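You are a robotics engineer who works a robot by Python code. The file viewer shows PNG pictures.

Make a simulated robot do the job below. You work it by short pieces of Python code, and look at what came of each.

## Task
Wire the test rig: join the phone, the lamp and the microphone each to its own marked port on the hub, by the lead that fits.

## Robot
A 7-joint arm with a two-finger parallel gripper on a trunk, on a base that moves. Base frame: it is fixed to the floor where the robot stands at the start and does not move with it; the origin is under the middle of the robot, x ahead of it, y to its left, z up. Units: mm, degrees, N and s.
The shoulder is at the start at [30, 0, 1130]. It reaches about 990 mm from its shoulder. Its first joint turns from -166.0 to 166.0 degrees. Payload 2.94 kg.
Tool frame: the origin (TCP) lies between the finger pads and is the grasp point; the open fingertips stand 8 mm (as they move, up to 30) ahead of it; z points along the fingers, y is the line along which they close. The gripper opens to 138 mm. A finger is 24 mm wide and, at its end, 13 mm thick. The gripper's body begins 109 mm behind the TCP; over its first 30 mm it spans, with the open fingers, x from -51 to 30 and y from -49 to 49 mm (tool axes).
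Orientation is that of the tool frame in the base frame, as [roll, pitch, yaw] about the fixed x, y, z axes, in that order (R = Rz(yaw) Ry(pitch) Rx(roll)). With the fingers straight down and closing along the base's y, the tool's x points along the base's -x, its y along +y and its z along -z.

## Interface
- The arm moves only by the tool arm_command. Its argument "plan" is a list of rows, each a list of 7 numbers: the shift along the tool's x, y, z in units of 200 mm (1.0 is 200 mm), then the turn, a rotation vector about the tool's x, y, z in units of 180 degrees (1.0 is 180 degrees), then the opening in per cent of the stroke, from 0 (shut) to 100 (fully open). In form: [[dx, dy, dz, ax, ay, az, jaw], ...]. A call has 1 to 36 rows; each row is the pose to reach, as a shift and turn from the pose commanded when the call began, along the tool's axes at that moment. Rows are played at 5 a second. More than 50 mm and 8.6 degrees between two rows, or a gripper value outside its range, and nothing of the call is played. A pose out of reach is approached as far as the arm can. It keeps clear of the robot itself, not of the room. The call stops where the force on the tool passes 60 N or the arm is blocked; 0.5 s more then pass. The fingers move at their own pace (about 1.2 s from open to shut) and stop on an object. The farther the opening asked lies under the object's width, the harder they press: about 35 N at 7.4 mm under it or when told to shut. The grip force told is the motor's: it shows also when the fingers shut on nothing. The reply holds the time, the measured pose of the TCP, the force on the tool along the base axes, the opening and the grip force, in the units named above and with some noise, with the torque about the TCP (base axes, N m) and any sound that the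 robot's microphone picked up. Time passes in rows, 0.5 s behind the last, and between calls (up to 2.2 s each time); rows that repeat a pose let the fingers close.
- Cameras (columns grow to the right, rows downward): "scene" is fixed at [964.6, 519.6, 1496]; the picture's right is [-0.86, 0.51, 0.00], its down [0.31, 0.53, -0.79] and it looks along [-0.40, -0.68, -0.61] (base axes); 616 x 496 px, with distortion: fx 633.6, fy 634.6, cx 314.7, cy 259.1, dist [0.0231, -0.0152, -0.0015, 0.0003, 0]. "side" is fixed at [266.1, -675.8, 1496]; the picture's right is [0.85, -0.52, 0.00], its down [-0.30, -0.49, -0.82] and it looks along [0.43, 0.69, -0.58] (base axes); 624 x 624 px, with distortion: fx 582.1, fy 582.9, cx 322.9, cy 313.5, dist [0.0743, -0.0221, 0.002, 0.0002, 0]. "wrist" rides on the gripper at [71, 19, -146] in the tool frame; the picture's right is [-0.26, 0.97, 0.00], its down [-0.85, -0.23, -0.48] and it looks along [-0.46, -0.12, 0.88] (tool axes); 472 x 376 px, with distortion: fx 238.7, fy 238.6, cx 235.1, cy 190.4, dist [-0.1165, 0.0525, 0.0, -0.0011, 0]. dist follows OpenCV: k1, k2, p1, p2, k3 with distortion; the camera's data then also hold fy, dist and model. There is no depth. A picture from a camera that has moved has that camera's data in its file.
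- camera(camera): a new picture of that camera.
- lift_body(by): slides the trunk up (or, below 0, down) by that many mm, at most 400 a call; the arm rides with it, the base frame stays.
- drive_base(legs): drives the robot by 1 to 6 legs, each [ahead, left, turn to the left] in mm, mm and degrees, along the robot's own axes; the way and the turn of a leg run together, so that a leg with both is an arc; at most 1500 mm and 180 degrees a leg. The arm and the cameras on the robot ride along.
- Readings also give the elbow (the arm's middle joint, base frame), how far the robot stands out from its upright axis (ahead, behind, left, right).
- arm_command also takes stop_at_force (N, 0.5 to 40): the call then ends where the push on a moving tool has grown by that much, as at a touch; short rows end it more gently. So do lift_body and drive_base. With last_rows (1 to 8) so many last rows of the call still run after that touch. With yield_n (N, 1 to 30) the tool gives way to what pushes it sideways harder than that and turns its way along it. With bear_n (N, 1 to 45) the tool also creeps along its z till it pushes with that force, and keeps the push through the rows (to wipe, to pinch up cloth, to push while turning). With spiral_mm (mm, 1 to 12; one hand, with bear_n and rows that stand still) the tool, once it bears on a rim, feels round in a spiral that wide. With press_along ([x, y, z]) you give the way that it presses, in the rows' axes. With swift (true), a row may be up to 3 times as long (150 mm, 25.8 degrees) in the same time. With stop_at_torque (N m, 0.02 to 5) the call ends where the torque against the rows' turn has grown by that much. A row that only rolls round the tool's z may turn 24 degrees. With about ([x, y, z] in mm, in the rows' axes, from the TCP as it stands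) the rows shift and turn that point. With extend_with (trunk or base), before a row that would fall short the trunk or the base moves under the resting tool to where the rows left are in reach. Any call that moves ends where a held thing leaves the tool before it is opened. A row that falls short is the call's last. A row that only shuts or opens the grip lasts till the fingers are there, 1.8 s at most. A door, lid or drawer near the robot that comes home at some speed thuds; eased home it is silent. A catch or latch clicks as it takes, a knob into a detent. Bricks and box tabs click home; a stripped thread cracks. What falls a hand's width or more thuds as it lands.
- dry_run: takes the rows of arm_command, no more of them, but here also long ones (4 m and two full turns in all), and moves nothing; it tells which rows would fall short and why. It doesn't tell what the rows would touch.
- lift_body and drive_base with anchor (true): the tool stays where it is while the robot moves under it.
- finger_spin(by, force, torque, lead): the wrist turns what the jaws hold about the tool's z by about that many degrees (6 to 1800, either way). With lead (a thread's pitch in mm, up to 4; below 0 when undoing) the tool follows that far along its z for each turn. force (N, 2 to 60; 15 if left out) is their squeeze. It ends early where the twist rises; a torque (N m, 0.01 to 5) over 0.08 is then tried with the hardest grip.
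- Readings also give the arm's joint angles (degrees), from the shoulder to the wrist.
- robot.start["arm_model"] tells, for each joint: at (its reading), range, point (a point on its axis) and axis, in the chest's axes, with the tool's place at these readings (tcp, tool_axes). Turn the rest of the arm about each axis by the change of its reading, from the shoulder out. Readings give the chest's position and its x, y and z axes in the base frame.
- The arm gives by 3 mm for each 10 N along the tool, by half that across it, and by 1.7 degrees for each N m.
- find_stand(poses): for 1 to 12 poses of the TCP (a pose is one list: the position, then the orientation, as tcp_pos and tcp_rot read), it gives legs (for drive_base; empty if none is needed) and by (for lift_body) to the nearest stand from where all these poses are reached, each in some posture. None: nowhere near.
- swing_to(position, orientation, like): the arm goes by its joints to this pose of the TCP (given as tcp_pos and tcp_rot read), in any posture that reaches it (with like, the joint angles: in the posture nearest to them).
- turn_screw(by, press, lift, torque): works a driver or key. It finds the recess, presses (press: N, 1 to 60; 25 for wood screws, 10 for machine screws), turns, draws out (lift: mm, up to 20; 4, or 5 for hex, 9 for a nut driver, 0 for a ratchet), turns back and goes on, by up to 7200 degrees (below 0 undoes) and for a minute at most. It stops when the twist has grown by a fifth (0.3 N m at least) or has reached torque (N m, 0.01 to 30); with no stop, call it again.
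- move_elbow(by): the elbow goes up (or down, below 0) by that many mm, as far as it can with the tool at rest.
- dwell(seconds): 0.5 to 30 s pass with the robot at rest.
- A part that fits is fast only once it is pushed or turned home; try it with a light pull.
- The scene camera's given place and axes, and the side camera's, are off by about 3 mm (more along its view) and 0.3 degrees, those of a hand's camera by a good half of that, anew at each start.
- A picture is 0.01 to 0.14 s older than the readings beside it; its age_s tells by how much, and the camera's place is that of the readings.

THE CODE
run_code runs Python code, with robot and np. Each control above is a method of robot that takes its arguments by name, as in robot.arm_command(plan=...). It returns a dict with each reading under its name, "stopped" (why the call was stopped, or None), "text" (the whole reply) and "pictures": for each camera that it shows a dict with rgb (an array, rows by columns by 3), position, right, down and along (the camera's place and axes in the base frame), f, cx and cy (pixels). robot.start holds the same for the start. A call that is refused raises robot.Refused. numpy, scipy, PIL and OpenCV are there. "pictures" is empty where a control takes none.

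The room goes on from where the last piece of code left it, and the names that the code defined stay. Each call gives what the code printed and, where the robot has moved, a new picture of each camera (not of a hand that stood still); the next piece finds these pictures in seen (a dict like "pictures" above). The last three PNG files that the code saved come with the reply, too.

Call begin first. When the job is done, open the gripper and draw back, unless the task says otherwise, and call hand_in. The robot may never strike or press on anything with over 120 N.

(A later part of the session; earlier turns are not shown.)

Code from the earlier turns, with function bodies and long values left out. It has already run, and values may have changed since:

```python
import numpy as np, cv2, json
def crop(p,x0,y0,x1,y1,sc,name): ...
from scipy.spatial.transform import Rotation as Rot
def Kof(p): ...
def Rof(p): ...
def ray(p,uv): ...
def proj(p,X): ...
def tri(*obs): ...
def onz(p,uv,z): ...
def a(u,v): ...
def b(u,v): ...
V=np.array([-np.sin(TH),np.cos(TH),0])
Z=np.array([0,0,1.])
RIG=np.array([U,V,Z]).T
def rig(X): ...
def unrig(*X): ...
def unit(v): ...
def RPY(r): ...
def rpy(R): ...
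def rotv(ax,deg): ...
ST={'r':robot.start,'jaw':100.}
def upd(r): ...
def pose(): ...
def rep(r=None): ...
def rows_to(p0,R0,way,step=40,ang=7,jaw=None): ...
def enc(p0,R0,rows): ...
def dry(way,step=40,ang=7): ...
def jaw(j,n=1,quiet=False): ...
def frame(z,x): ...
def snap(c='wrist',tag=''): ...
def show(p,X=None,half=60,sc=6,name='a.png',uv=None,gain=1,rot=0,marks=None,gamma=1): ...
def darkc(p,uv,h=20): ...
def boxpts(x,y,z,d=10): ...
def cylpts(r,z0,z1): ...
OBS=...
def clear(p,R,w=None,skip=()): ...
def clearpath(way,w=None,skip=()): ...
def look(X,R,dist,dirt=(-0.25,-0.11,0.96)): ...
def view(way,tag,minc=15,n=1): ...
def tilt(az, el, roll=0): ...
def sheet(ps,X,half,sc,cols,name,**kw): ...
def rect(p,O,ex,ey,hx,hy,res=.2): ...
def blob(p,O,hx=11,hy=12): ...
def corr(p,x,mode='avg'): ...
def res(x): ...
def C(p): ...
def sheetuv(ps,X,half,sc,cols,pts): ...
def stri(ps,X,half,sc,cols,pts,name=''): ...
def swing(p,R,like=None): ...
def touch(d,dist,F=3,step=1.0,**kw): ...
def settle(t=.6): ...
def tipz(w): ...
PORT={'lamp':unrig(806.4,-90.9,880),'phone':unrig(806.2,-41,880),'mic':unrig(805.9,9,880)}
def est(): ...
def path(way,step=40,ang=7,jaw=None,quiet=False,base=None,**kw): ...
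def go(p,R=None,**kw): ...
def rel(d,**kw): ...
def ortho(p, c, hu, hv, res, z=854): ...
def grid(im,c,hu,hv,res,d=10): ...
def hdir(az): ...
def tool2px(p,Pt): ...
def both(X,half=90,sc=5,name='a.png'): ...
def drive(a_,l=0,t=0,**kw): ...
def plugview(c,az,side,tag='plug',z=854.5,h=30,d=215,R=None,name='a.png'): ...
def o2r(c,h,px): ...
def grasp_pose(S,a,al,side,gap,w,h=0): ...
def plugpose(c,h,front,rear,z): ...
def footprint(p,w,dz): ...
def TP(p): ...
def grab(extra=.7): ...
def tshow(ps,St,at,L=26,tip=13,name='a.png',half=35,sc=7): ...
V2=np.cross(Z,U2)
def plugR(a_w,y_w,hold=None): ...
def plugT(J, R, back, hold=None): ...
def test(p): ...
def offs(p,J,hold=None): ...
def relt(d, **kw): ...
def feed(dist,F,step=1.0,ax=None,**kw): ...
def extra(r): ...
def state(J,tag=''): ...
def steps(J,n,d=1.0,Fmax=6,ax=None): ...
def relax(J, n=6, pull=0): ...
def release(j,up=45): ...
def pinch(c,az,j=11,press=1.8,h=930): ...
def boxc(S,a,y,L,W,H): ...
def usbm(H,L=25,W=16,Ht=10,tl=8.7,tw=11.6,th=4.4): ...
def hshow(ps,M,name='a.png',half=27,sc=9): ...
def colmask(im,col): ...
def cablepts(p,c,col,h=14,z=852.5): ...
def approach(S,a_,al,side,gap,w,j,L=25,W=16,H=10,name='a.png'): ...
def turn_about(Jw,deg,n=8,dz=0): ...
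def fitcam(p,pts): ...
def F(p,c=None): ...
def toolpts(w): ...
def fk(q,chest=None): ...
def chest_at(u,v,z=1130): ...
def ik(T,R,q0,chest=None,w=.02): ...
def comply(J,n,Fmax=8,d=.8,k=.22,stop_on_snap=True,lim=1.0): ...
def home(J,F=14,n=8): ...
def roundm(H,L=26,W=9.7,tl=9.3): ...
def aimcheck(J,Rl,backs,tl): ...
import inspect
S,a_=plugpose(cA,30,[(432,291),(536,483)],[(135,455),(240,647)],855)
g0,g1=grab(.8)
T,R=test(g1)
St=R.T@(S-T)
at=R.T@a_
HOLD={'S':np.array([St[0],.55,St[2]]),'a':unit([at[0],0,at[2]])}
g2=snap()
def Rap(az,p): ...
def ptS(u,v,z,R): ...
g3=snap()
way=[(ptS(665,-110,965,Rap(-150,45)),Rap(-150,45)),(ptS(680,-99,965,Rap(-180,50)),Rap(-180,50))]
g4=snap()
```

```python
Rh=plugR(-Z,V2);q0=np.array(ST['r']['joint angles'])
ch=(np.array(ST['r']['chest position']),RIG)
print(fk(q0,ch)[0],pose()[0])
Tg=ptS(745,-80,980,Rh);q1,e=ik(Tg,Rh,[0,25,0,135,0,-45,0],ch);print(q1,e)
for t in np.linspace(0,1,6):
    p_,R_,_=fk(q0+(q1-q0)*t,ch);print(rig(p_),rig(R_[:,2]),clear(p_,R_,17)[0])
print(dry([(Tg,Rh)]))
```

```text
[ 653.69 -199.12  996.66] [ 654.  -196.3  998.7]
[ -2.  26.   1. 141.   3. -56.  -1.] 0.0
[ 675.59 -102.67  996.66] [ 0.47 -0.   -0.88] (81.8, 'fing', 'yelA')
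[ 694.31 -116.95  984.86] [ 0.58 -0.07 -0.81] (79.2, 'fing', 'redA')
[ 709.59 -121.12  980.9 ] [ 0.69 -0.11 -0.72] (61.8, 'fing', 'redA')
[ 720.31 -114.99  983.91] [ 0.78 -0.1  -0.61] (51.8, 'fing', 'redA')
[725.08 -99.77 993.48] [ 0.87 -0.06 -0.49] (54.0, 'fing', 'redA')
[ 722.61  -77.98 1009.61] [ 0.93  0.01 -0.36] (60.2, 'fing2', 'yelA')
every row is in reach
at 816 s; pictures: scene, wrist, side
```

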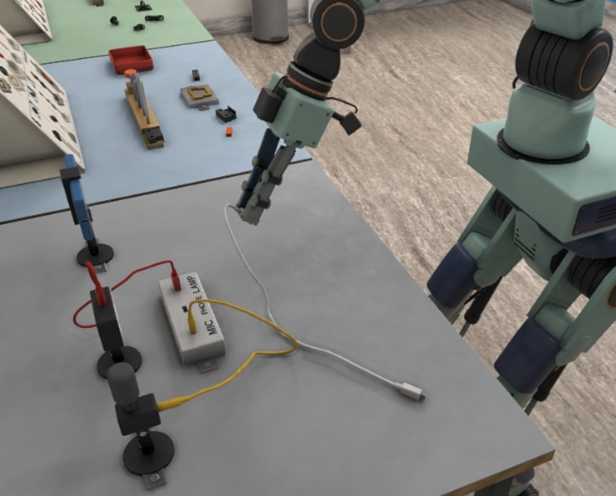

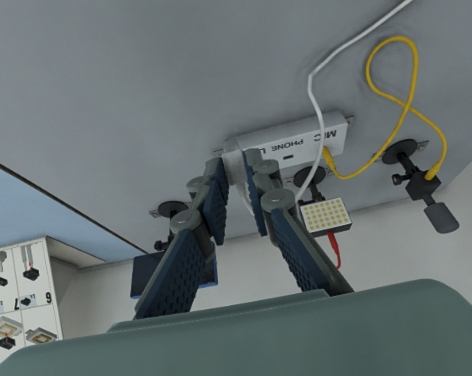

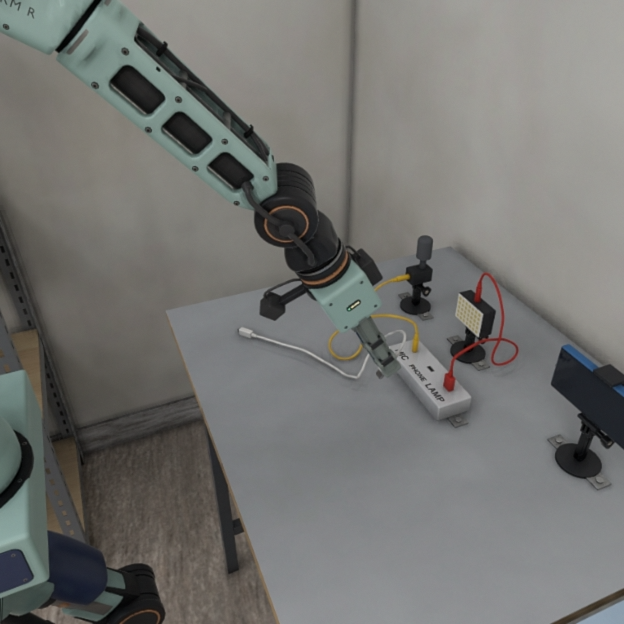

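```python
Tg=ptS(755,-85,975,Rh);q1,e=ik(Tg,Rh,[0,25,0,135,0,-45,0],ch);print(q1,e)
swing(Tg,Rh,q1);ST['est']=None;settle();g5=snap();hshow([g2,g5],usbm(HOLD))
```

```text
[ -1.  28.   0. 139.   1. -55.  -1.] 0.0
t 819.1 pos [710.5, -189.6, 998.7] rig [730.43 -85.05 998.7 ] rot [179.8, 67.9, 171.5] F [-0.3, 0.7, 0.0] T [-0.03, 0.02, -0.01] w 17.4 g 34.8 q [-0.8, 28.2, 0.6, 139.3, 1.6, -55.4, -0.5]
at 820 s; pictures: scene, wrist, side, a.png
```

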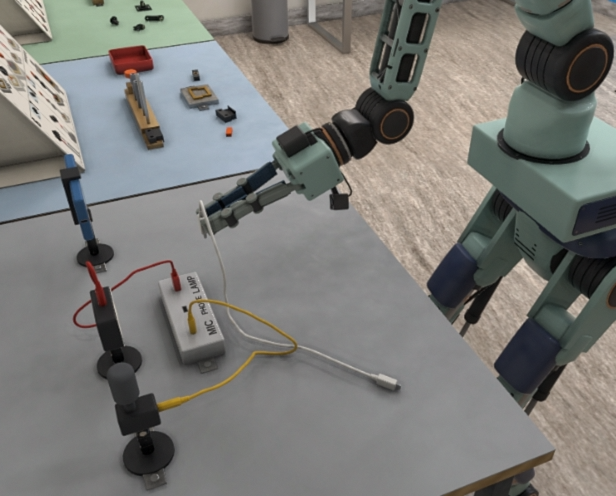

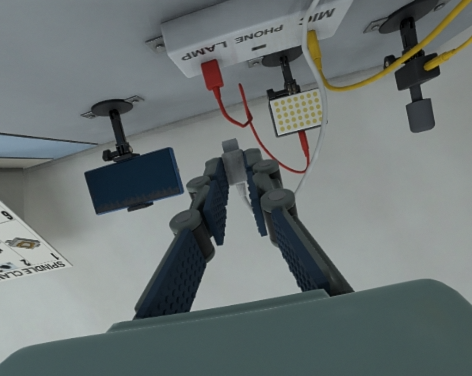

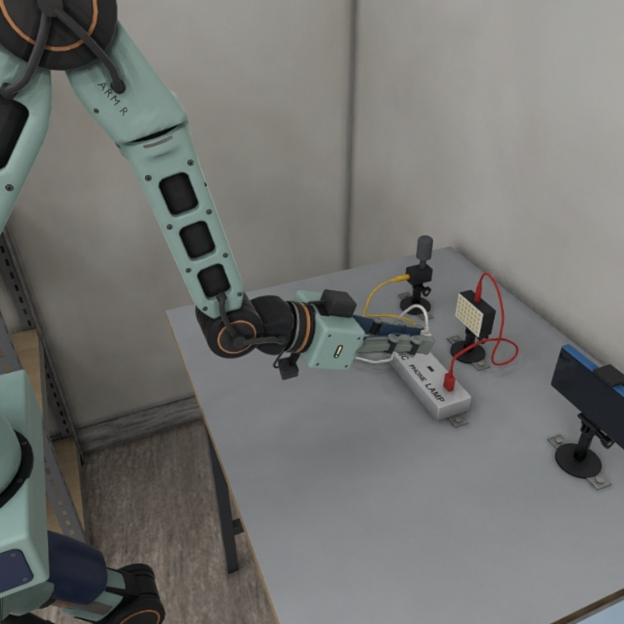

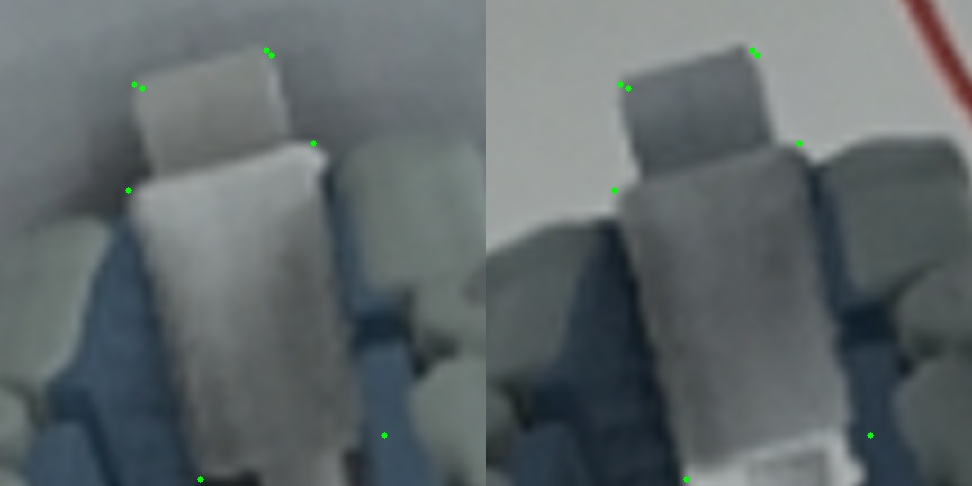

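```python
J=PORT['phone']
way=[(ptS(790,-50,965,Rh),Rh),(plugT(J,Rh,70),Rh)]
print(dry(way+[(plugT(J,Rh,0),Rh)]),clearpath(way,17))
path(way,step=8,stop_at_force=4)
aimcheck(J,Rh,(55,32),8.7)
```

```text
every row is in reach ((11.2, 'fing2', 'yelA'), 5, 6)
t 823.1 pos [766.1, -155.7, 973.3] rig [780.55 -43.48 973.3 ] rot [179.7, 67.8, 172.0] F [0.0, 0.5, 0.0] T [-0.01, -0.02, 0.02] w 17.4 g 34.7 q [-5.6, 36.2, 2.0, 128.7, 8.5, -53.0, -3.5]  
55 socket-shoulder [ -0.37   1.52 -54.74] axis [ 0. -0. -1.] F [ 0.    0.12 -0.31] T [ 0.03 -0.02  0.  ] w 17.4
32 socket-shoulder [  0.26  -0.01 -31.14] axis [ 0. -0. -1.] F [-0.06  0.18 -0.15] T [ 0.   -0.03  0.03] w 17.4
t 826.6 pos [766.4, -155.0, 934.6] rig [780.75 -42.74 934.6 ] rot [-179.8, 68.2, 172.4] F [0.9, -1.2, 0.2] T [0.0, -0.03, 0.03] w 17.4 g 34.4 q [-6.0, 42.9, 2.0, 127.4, 8.3, -58.8, -3.0]
at 827 s; pictures: scene, wrist, side, a.png
```

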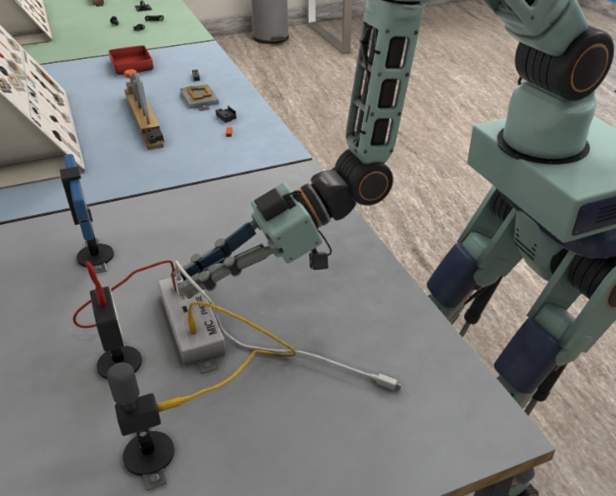

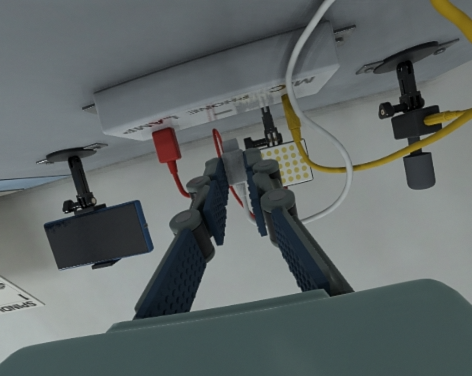

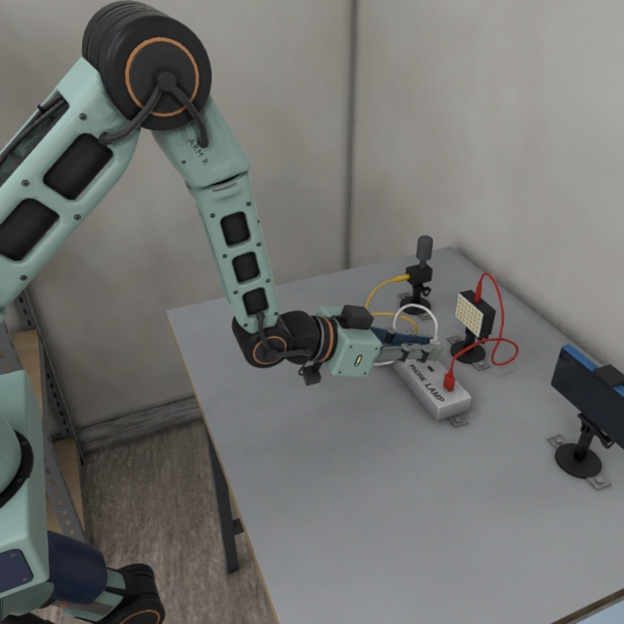

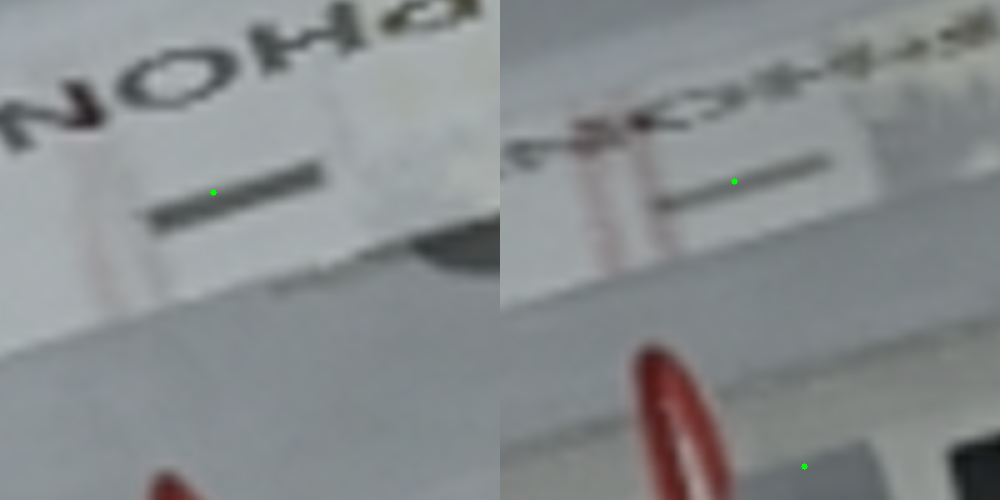

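```python
relt(0.7*V-19*Z,step=4,stop_at_force=4,quiet=True);p=state(J,'13')
T,R=test(p);aw=R@HOLD['a'];ax=[T+R@(HOLD['S']+l*HOLD['a']) for l in (0,8.7)];Pz=ax[0]+((J-ax[0])@aw)*aw
show(C(p),J-6*aw,25,14,'a.png',marks=[Pz,*ax],gamma=.8)
both(J+10*Z,40,9,'b.png')
```

```text
13 socket-shoulder [ -0.4   -1.11 -11.75] axis [ 0. -0. -1.] F [-0.32 -0.39  0.02] T [-0.01  0.03  0.01] w 17.4
a.png origin 204 119 scale 14
at 829 s; pictures: scene, wrist, side, a.png, b.png
```

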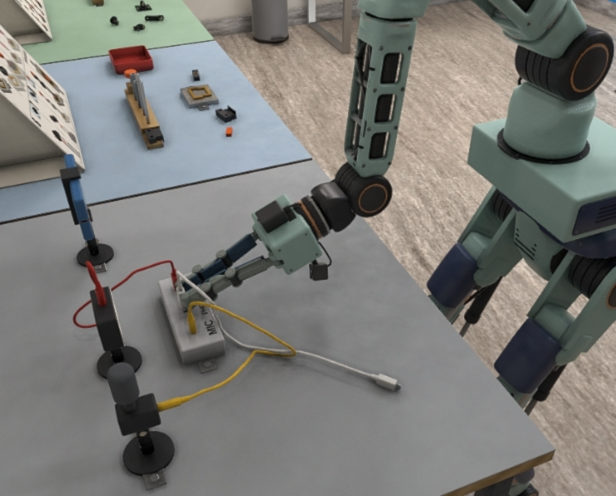

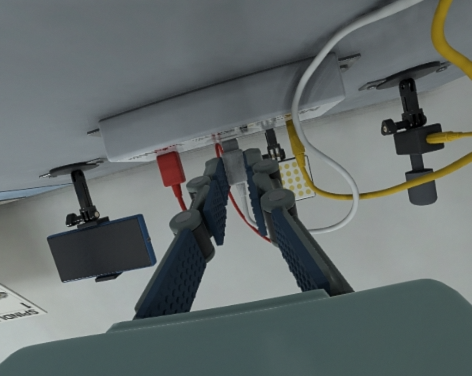

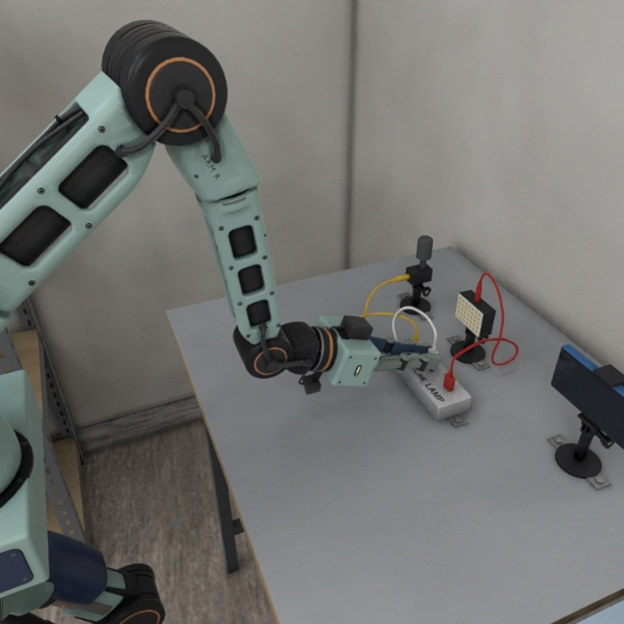

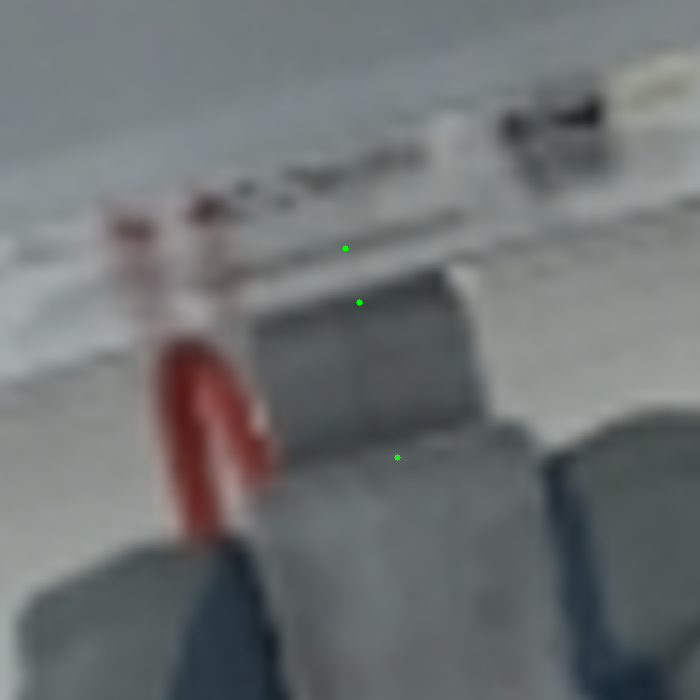

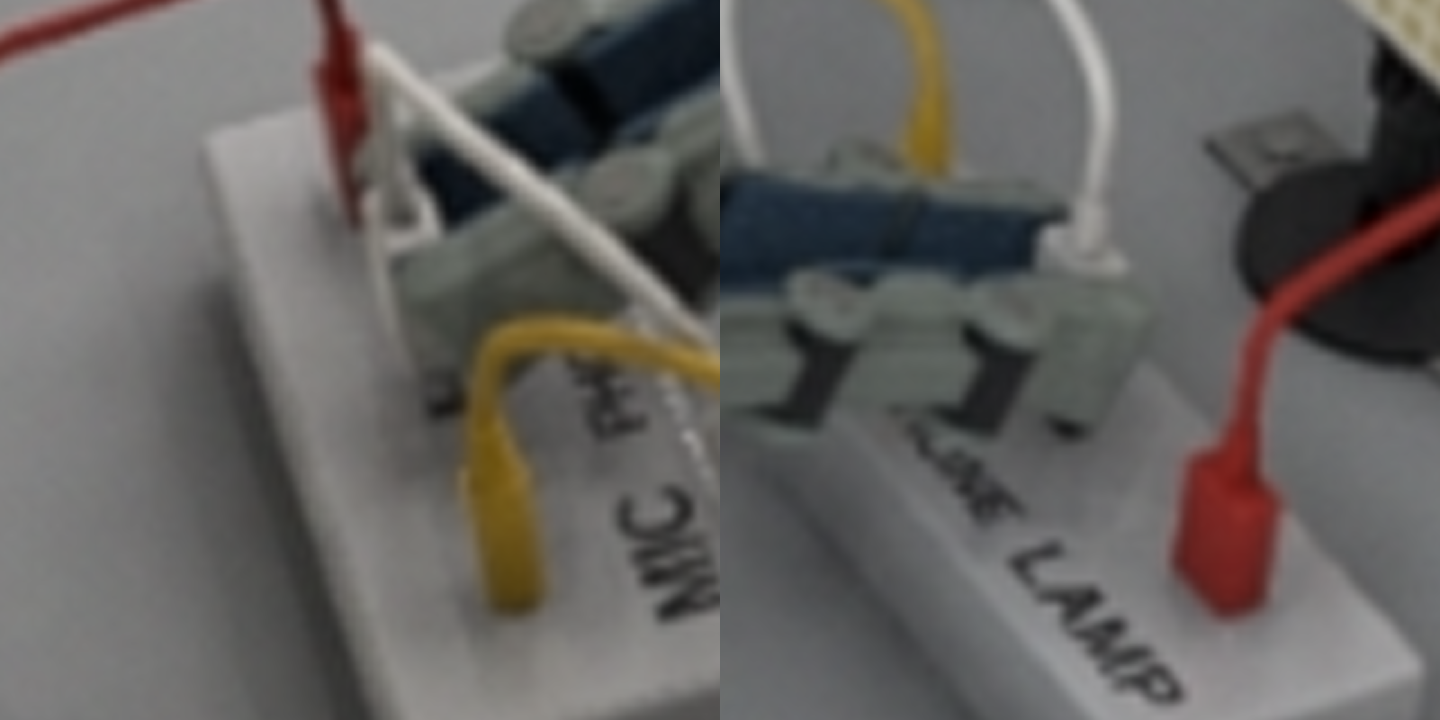

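```python
comply(J,11,Fmax=6,d=1);p=state(J);show(C(p),J-6*aw,25,14,'a.png',gamma=.8)
```

```text
0 mv [ 0. -0. -1.] gap [ -0.71  -1.03 -12.56] F [-0.3  -0.09  0.02] T [ 0.02  0.02 -0.02] w 17.4 
1 mv [ 0. -0. -1.] gap [  0.56  -2.16 -11.26] F [-0.23  0.26 -0.14] T [-0.03 -0.03  0.  ] w 17.4 
2 mv [ 0. -0. -1.] gap [  0.68   0.08 -11.62] F [-1.35  0.1   1.1 ] T [0.02 0.03 0.05] w 17.4 
3 mv [-0.29  0.02 -1.  ] gap [  0.75   0.23 -11.22] F [-2.29 -0.06  1.12] T [0.01 0.04 0.  ] w 17.4 
4 mv [-0.5  -0.01 -1.  ] gap [ 1.01 -0.67 -7.91] F [-0.43  0.36  2.24] T [-0.02 -0.07  0.01] w 17.4 
5 mv [ 0.01 -0.   -1.  ] gap [ 0.97 -0.67 -7.65] F [0.5  0.66 2.71] T [-0.   -0.05  0.04] w 17.4 
6 mv [ 0.12  0.14 -1.  ] gap [ 1.8  -1.72 -7.4 ] F [-0.6  -0.82  4.07] T [ 0.01 -0.1  -0.03] w 17.4 
7 mv [-0.11 -0.18 -1.  ] gap [ 1.25  0.05 -6.5 ] F [-0.87 -1.05  5.19] T [-0.05 -0.08 -0.01] w 17.4 
8 mv [-0.17 -0.23 -1.  ] gap [ 1.23 -0.01 -6.2 ] F [-2.14 -0.41  5.99] T [ 0.05 -0.1   0.01] w 17.4 
9 mv [-0.46 -0.09 -0.  ] gap [ 1.3  -0.1  -6.24] F [-0.41 -0.1   5.98] T [ 0.03 -0.08  0.04] w 17.4 
10 mv [ 0.01  0.   -1.  ] gap [ 1.62 -1.54 -7.44] F [-0.85 -0.19  6.63] T [ 0.02 -0.16 -0.05] w 17.4 
 socket-shoulder [ 1.37 -1.3  -6.38] axis [ 0.01  0.   -1.  ] F [-0.15  0.02  6.32] T [ 0.   -0.15  0.02] w 17.4
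a.png origin 205 126 scale 14
at 840 s; pictures: scene, wrist, side, a.png
```

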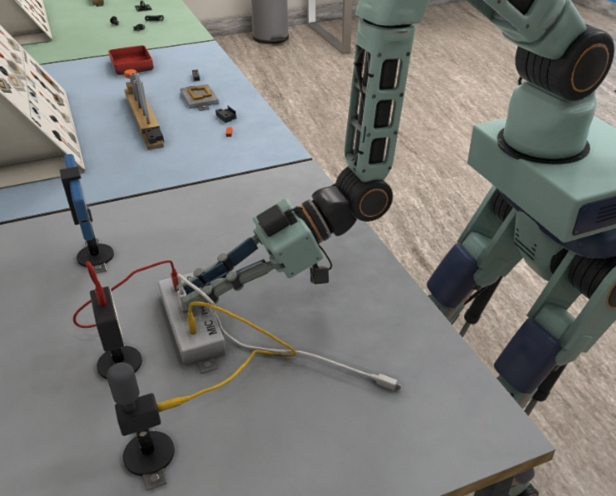

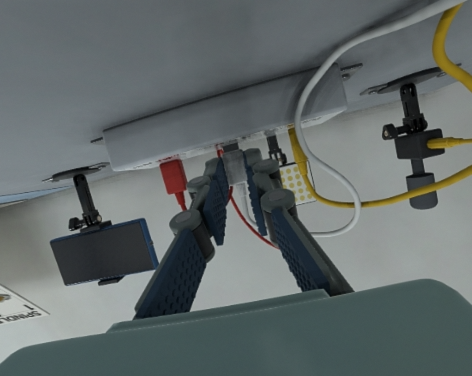

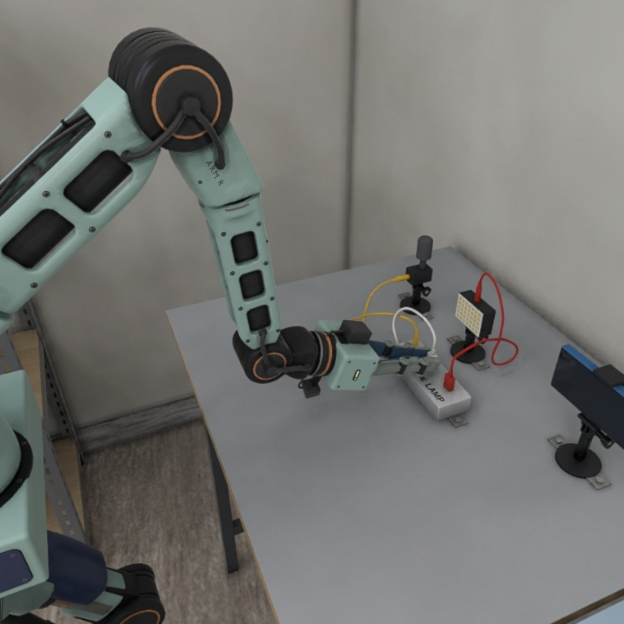

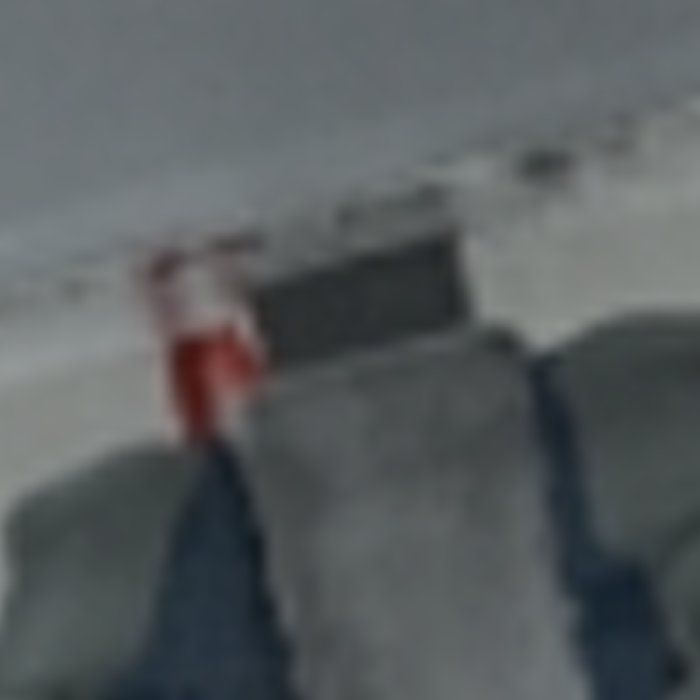

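```python
comply(J,14,Fmax=14,d=1);print(ST['r']['text'][-200:]);p=state(J);show(C(p),J-6*aw,25,14,'a.png',gamma=.8)
```

```text
0 mv [ 0.01  0.   -1.  ] gap [ 1.68 -1.52 -7.39] F [-0.8  -0.4   7.66] T [-0.  -0.2  0. ] w 17.4 
1 mv [-0.14 -0.08 -1.  ] gap [ 0.99 -1.21 -5.33] F [-1.17  0.05  8.7 ] T [-0.   -0.2  -0.01] w 17.4 
2 mv [-0.22  0.02 -1.  ] gap [ 1.03 -1.2  -5.18] F [-0.27  0.76  8.9 ] T [ 0.03 -0.23  0.  ] w 17.4 
3 mv [-0.01  0.17 -1.  ] gap [ 0.64 -0.18 -5.37] F [-1.18  0.01 10.5 ] T [-0.01 -0.17  0.01] w 17.4 
   >> heard: snap
4 mv [-0.2  0.  -1. ] gap [ 1.15 -0.68 -1.39] F [-0.62  0.14  8.24] T [ 0.01 -0.19  0.02] w 17.4 
[121.4, -117.4, -8.2]
stands out: [673.0, 283.0, 283.0, 283.0]
chest position: [123.4, -112.3, 1134.5]
chest axes: [[0.99, -0.1412, 0.0009], [0.1412, 0.99, 0.0001], [-0.0009, 0.0001, 1.0]]
heard: snap
 socket-shoulder [ 1.49 -0.84 -0.81] axis [ 0.01  0.   -1.  ] F [ 0.22 -0.49  7.67] T [ 0.02 -0.18 -0.05] w 17.4
a.png origin 208 133 scale 14
at 846 s; pictures: scene, wrist, side, a.png
```

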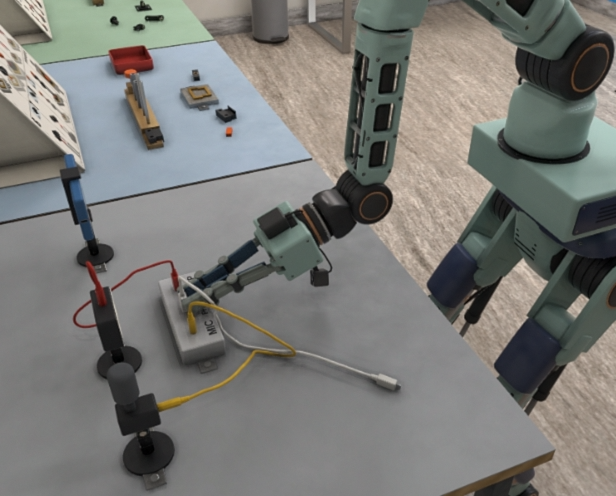

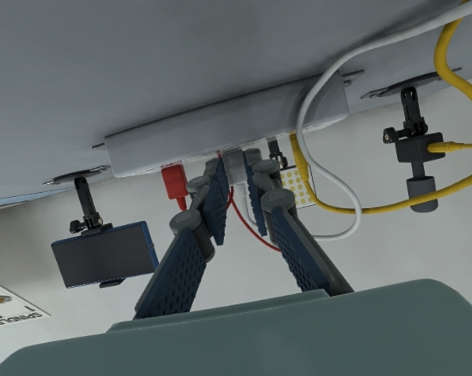

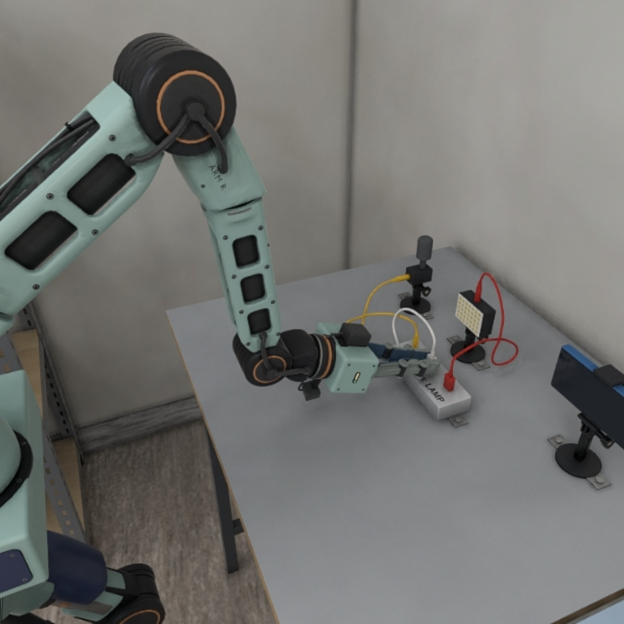

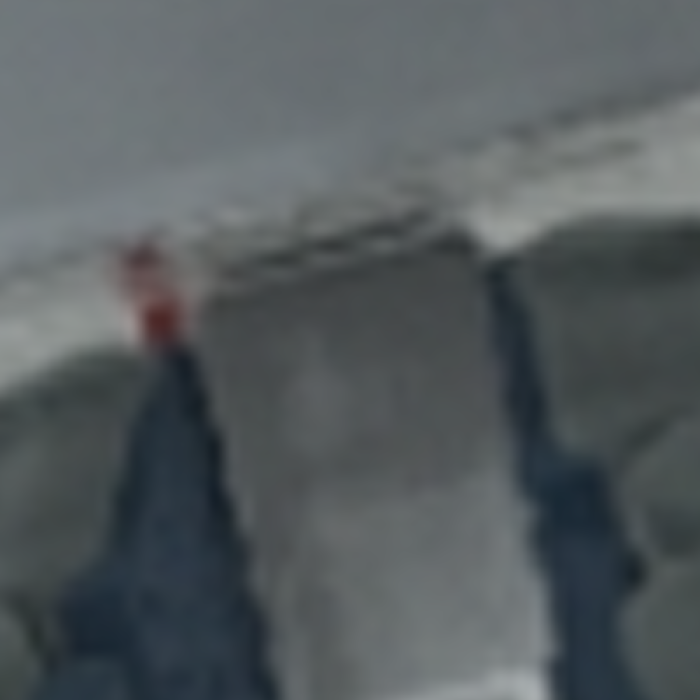

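```python
home(J);relax(J,n=8);relax(J,pull=3);p=state(J,'pull');relax(J,pull=-1,n=4);show(C(p),J-6*aw,25,14,'a.png',gamma=.8)
```

```text
0 mv [ 0.01  0.   -1.  ] gap [ 0.98 -0.15 -1.39] F [-0.44 -0.1   7.48] T [-0.03 -0.17 -0.01] w 17.4 
0 mv [ 0.01  0.   -1.  ] gap [ 0.96 -0.09 -1.42] F [-0.95 -0.24  9.57] T [-0.02 -0.22  0.  ] w 17.4 
0 mv [-0.15 -0.06 -1.  ] gap [ 1.02 -0.17 -1.37] F [-1.08  0.36 11.36] T [-0.03 -0.29  0.02] w 17.4 
0 mv [-0.2  -0.07 -1.  ] gap [ 1.06 -0.26 -1.36] F [-0.04 -0.6  12.55] T [-0.01 -0.36 -0.01] w 17.4 
0 mv [ 0.02  0.   -1.  ] gap [ 1.01 -0.16 -1.3 ] F [ 0.01 -0.56 14.23] T [ 0.01 -0.35 -0.03] w 17.4 
  relax F [-0.31 -0.95 14.41] gap [ 1.01 -0.16 -1.3 ]
  relax F [ 0.49 -0.48 12.72] gap [ 1.01 -0.16 -1.4 ]
  relax F [0.31 0.78 9.43] gap [ 1.1  -0.09 -1.28]
  relax F [ 1.59 -0.59  5.65] gap [ 1.04 -0.09 -1.33]
  relax F [ 2.1  -0.72  4.11] gap [ 1.02 -0.15 -1.34]
  relax F [ 2.21 -0.63  4.23] gap [ 1.02 -0.15 -1.34]
  relax F [1.06 0.13 3.18] gap [ 1.04 -0.22 -1.31]
  relax F [0.8  0.15 3.17] gap [ 1.04 -0.22 -1.31]
  relax F [ 0.91 -0.27  0.81] gap [ 1.02 -0.24 -1.32]
  relax F [-1.89  0.57  0.2 ] gap [ 0.95 -0.16 -1.38]
  relax F [-0.48  0.55 -0.34] gap [ 0.91 -0.15 -1.42]
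  relax F [ 0.75  1.87 -2.87] gap [ 0.95 -0.12 -1.48]
  relax F [-0.71  1.08 -3.5 ] gap [ 0.89 -0.07 -1.43]
  relax F [-0.76  0.72 -3.44] gap [ 0.89 -0.07 -1.43]
pull socket-shoulder [ 1.05 -0.46 -0.95] axis [-0.  0. -1.] F [-0.81  0.49 -3.54] T [0.06 0.12 0.06] w 17.4
  relax F [-0.75  0.35 -3.7 ] gap [ 0.89 -0.07 -1.43]
  relax F [-0.97 -0.15 -1.58] gap [ 0.96 -0.09 -1.48]
  relax F [ 1.51 -0.61 -0.63] gap [ 0.98 -0.16 -1.46]
  relax F [ 2.29 -1.14  0.08] gap [ 0.98 -0.16 -1.46]
a.png origin 208 133 scale 14
at 871 s; pictures: scene, wrist, side, a.png
```

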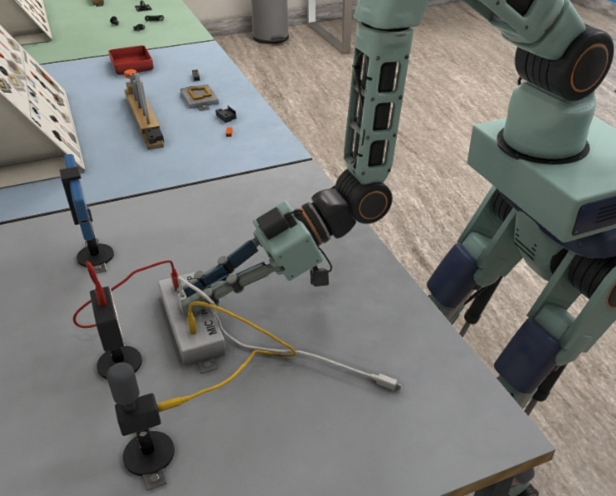

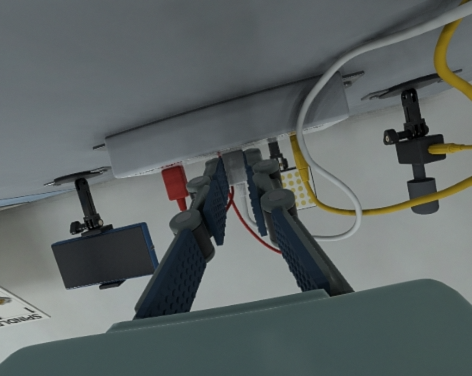

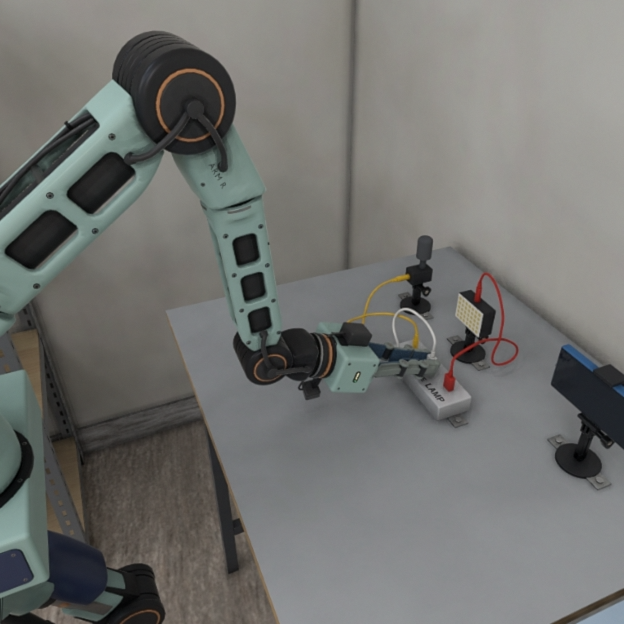

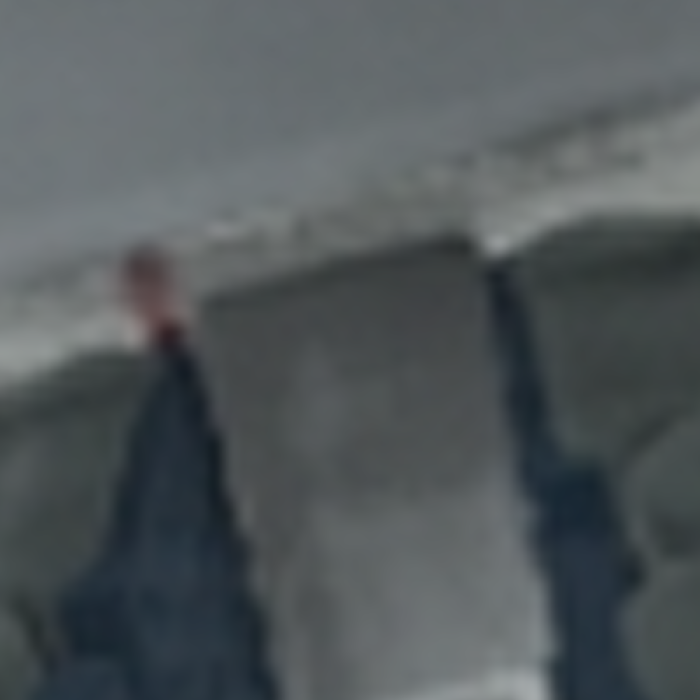

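```python
release(19,70);both(J+10*Z,60,6,'b.png')
```

```text
open 26.2 [-0.   -0.38  0.28]
t 875.4 pos [701.8, -144.9, 930.2] rig [715.37 -42.07 930.2 ] rot [179.9, 68.2, 172.0] F [1.0, -0.2, -0.3] T [0.0, 0.01, -0.01] w 26.2 g 0.1 q [-7.1, 41.5, 2.6, 138.5, 9.5, -68.3, -1.8]
at 875 s; pictures: scene, wrist, side, b.png
```

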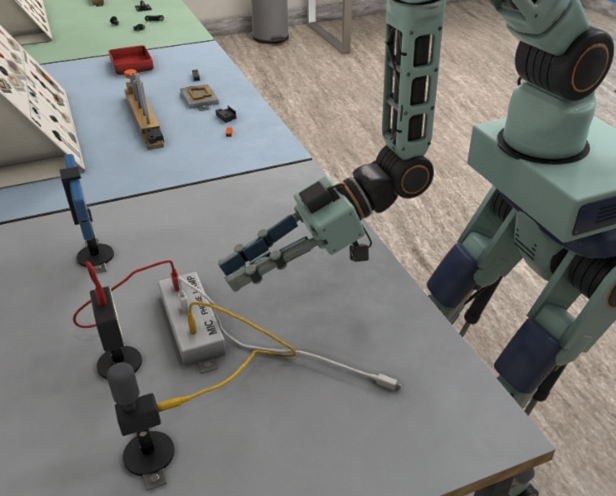

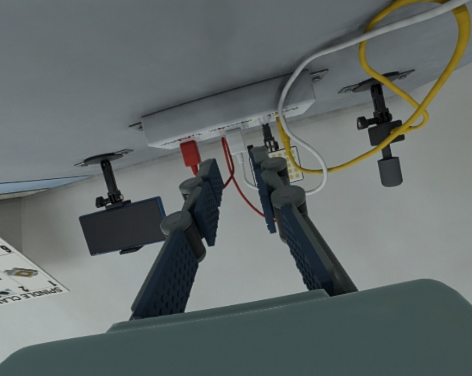

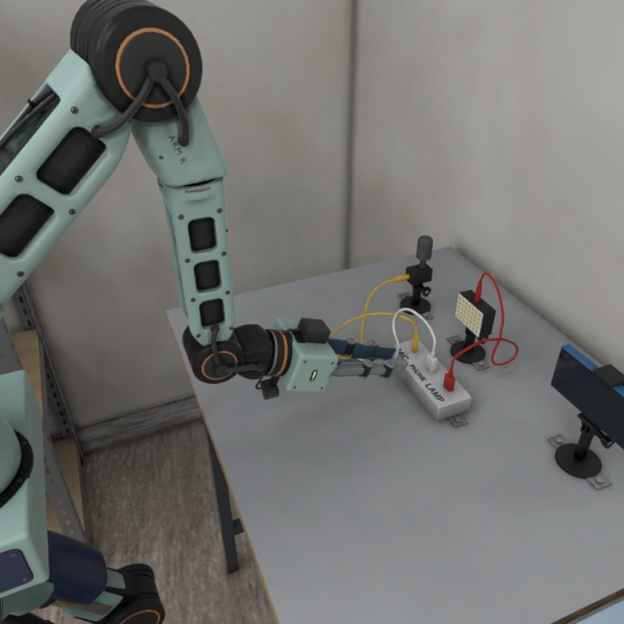

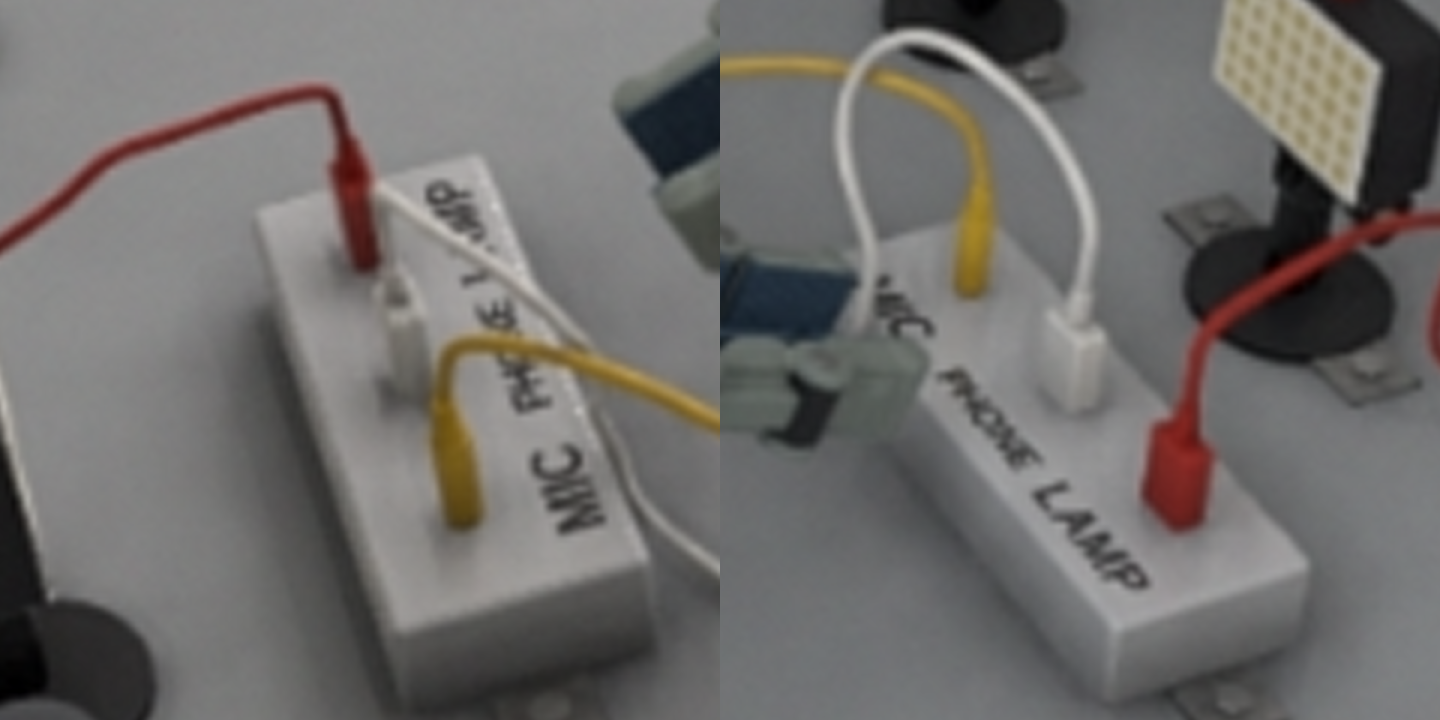

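```python
OBS['whA']=((755,815),(-50,25),(880,990))
go(unrig(715,-60,1030),quiet=True);rep()
q0=np.array(ST['r']['joint angles']);ch=(np.array(ST['r']['chest position']),RIG)
Rg=frame(-Z,hdir(170));Tg=unrig(620,-20,1020);q1,e=ik(Tg,Rg,[10,20,0,100,0,60,10],ch);print(q1,e)
cs=[]
for t in np.linspace(0,1,9):
    p_,R_,_=fk(q0+(q1-q0)*t,ch);cs.append(clear(p_,R_,26)[0][0]);print(rig(p_),rig(R_[:,2]),clear(p_,R_,26)[0])
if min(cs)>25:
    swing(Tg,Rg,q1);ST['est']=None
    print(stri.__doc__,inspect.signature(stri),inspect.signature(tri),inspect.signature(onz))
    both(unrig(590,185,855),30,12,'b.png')
```

```text
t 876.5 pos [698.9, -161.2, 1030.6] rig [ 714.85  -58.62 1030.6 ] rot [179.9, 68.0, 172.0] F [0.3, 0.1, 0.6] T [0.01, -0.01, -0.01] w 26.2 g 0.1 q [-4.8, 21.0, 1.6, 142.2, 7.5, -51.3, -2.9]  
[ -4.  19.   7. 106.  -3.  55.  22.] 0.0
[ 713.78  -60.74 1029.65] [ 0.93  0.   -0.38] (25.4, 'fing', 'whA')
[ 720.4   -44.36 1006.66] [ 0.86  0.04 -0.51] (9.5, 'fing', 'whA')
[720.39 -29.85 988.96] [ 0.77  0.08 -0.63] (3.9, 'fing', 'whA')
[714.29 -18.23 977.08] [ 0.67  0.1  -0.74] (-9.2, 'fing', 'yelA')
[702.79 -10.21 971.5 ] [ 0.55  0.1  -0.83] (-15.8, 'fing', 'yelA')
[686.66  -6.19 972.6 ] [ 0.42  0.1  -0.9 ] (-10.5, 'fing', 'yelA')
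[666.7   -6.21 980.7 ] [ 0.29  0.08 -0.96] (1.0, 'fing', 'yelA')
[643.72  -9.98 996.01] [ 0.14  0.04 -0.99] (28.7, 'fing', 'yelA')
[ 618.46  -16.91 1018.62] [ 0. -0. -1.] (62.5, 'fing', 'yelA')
at 877 s; pictures: scene, wrist, side
```

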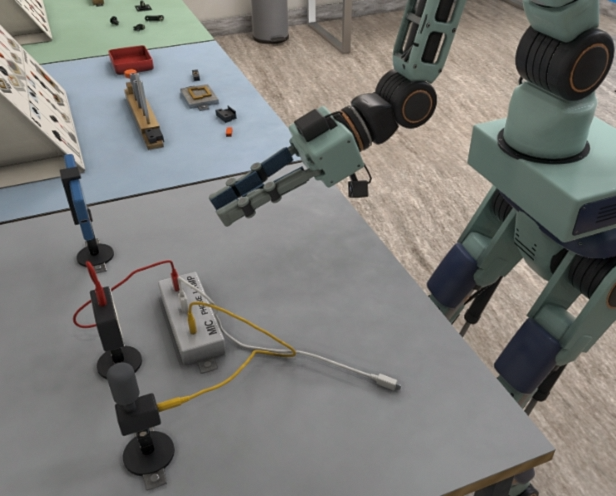

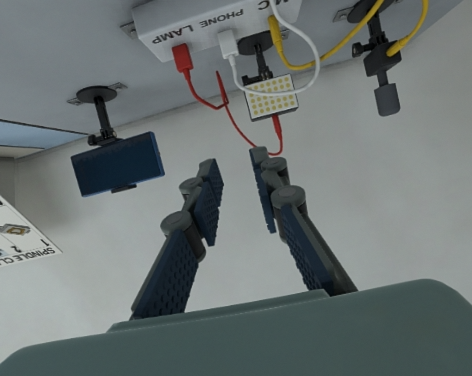

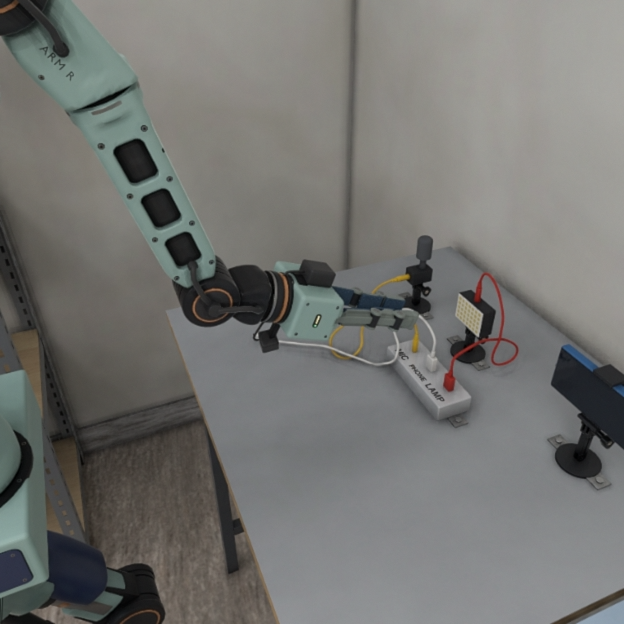

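```python
go(unrig(730,-90,1100),quiet=True);rep()
q0=np.array(ST['r']['joint angles']);ch=(np.array(ST['r']['chest position']),RIG)
Rg=frame(-Z,hdir(170));Tg=unrig(600,-50,1090);q1,e=ik(Tg,Rg,[10,20,0,100,0,60,10],ch);print(q1,e)
cs=[]
for t in np.linspace(0,1,9):
    p_,R_,_=fk(q0+(q1-q0)*t,ch);cs.append(clear(p_,R_,26)[0][0])
print(cs)
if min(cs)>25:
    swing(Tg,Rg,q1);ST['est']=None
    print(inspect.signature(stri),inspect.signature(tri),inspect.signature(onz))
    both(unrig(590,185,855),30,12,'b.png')
```

```text
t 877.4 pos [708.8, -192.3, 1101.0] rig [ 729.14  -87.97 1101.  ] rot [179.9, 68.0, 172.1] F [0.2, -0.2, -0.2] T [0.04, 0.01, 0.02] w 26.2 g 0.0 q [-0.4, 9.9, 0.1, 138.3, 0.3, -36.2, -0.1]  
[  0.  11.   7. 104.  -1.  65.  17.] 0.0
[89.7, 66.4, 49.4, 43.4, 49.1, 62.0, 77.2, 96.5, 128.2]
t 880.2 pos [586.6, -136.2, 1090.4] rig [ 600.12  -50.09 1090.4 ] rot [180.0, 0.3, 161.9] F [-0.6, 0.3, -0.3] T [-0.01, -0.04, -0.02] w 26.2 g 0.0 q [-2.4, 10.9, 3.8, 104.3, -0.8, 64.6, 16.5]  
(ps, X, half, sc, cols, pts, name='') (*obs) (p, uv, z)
at 880 s; pictures: scene, wrist, side, b.png
```

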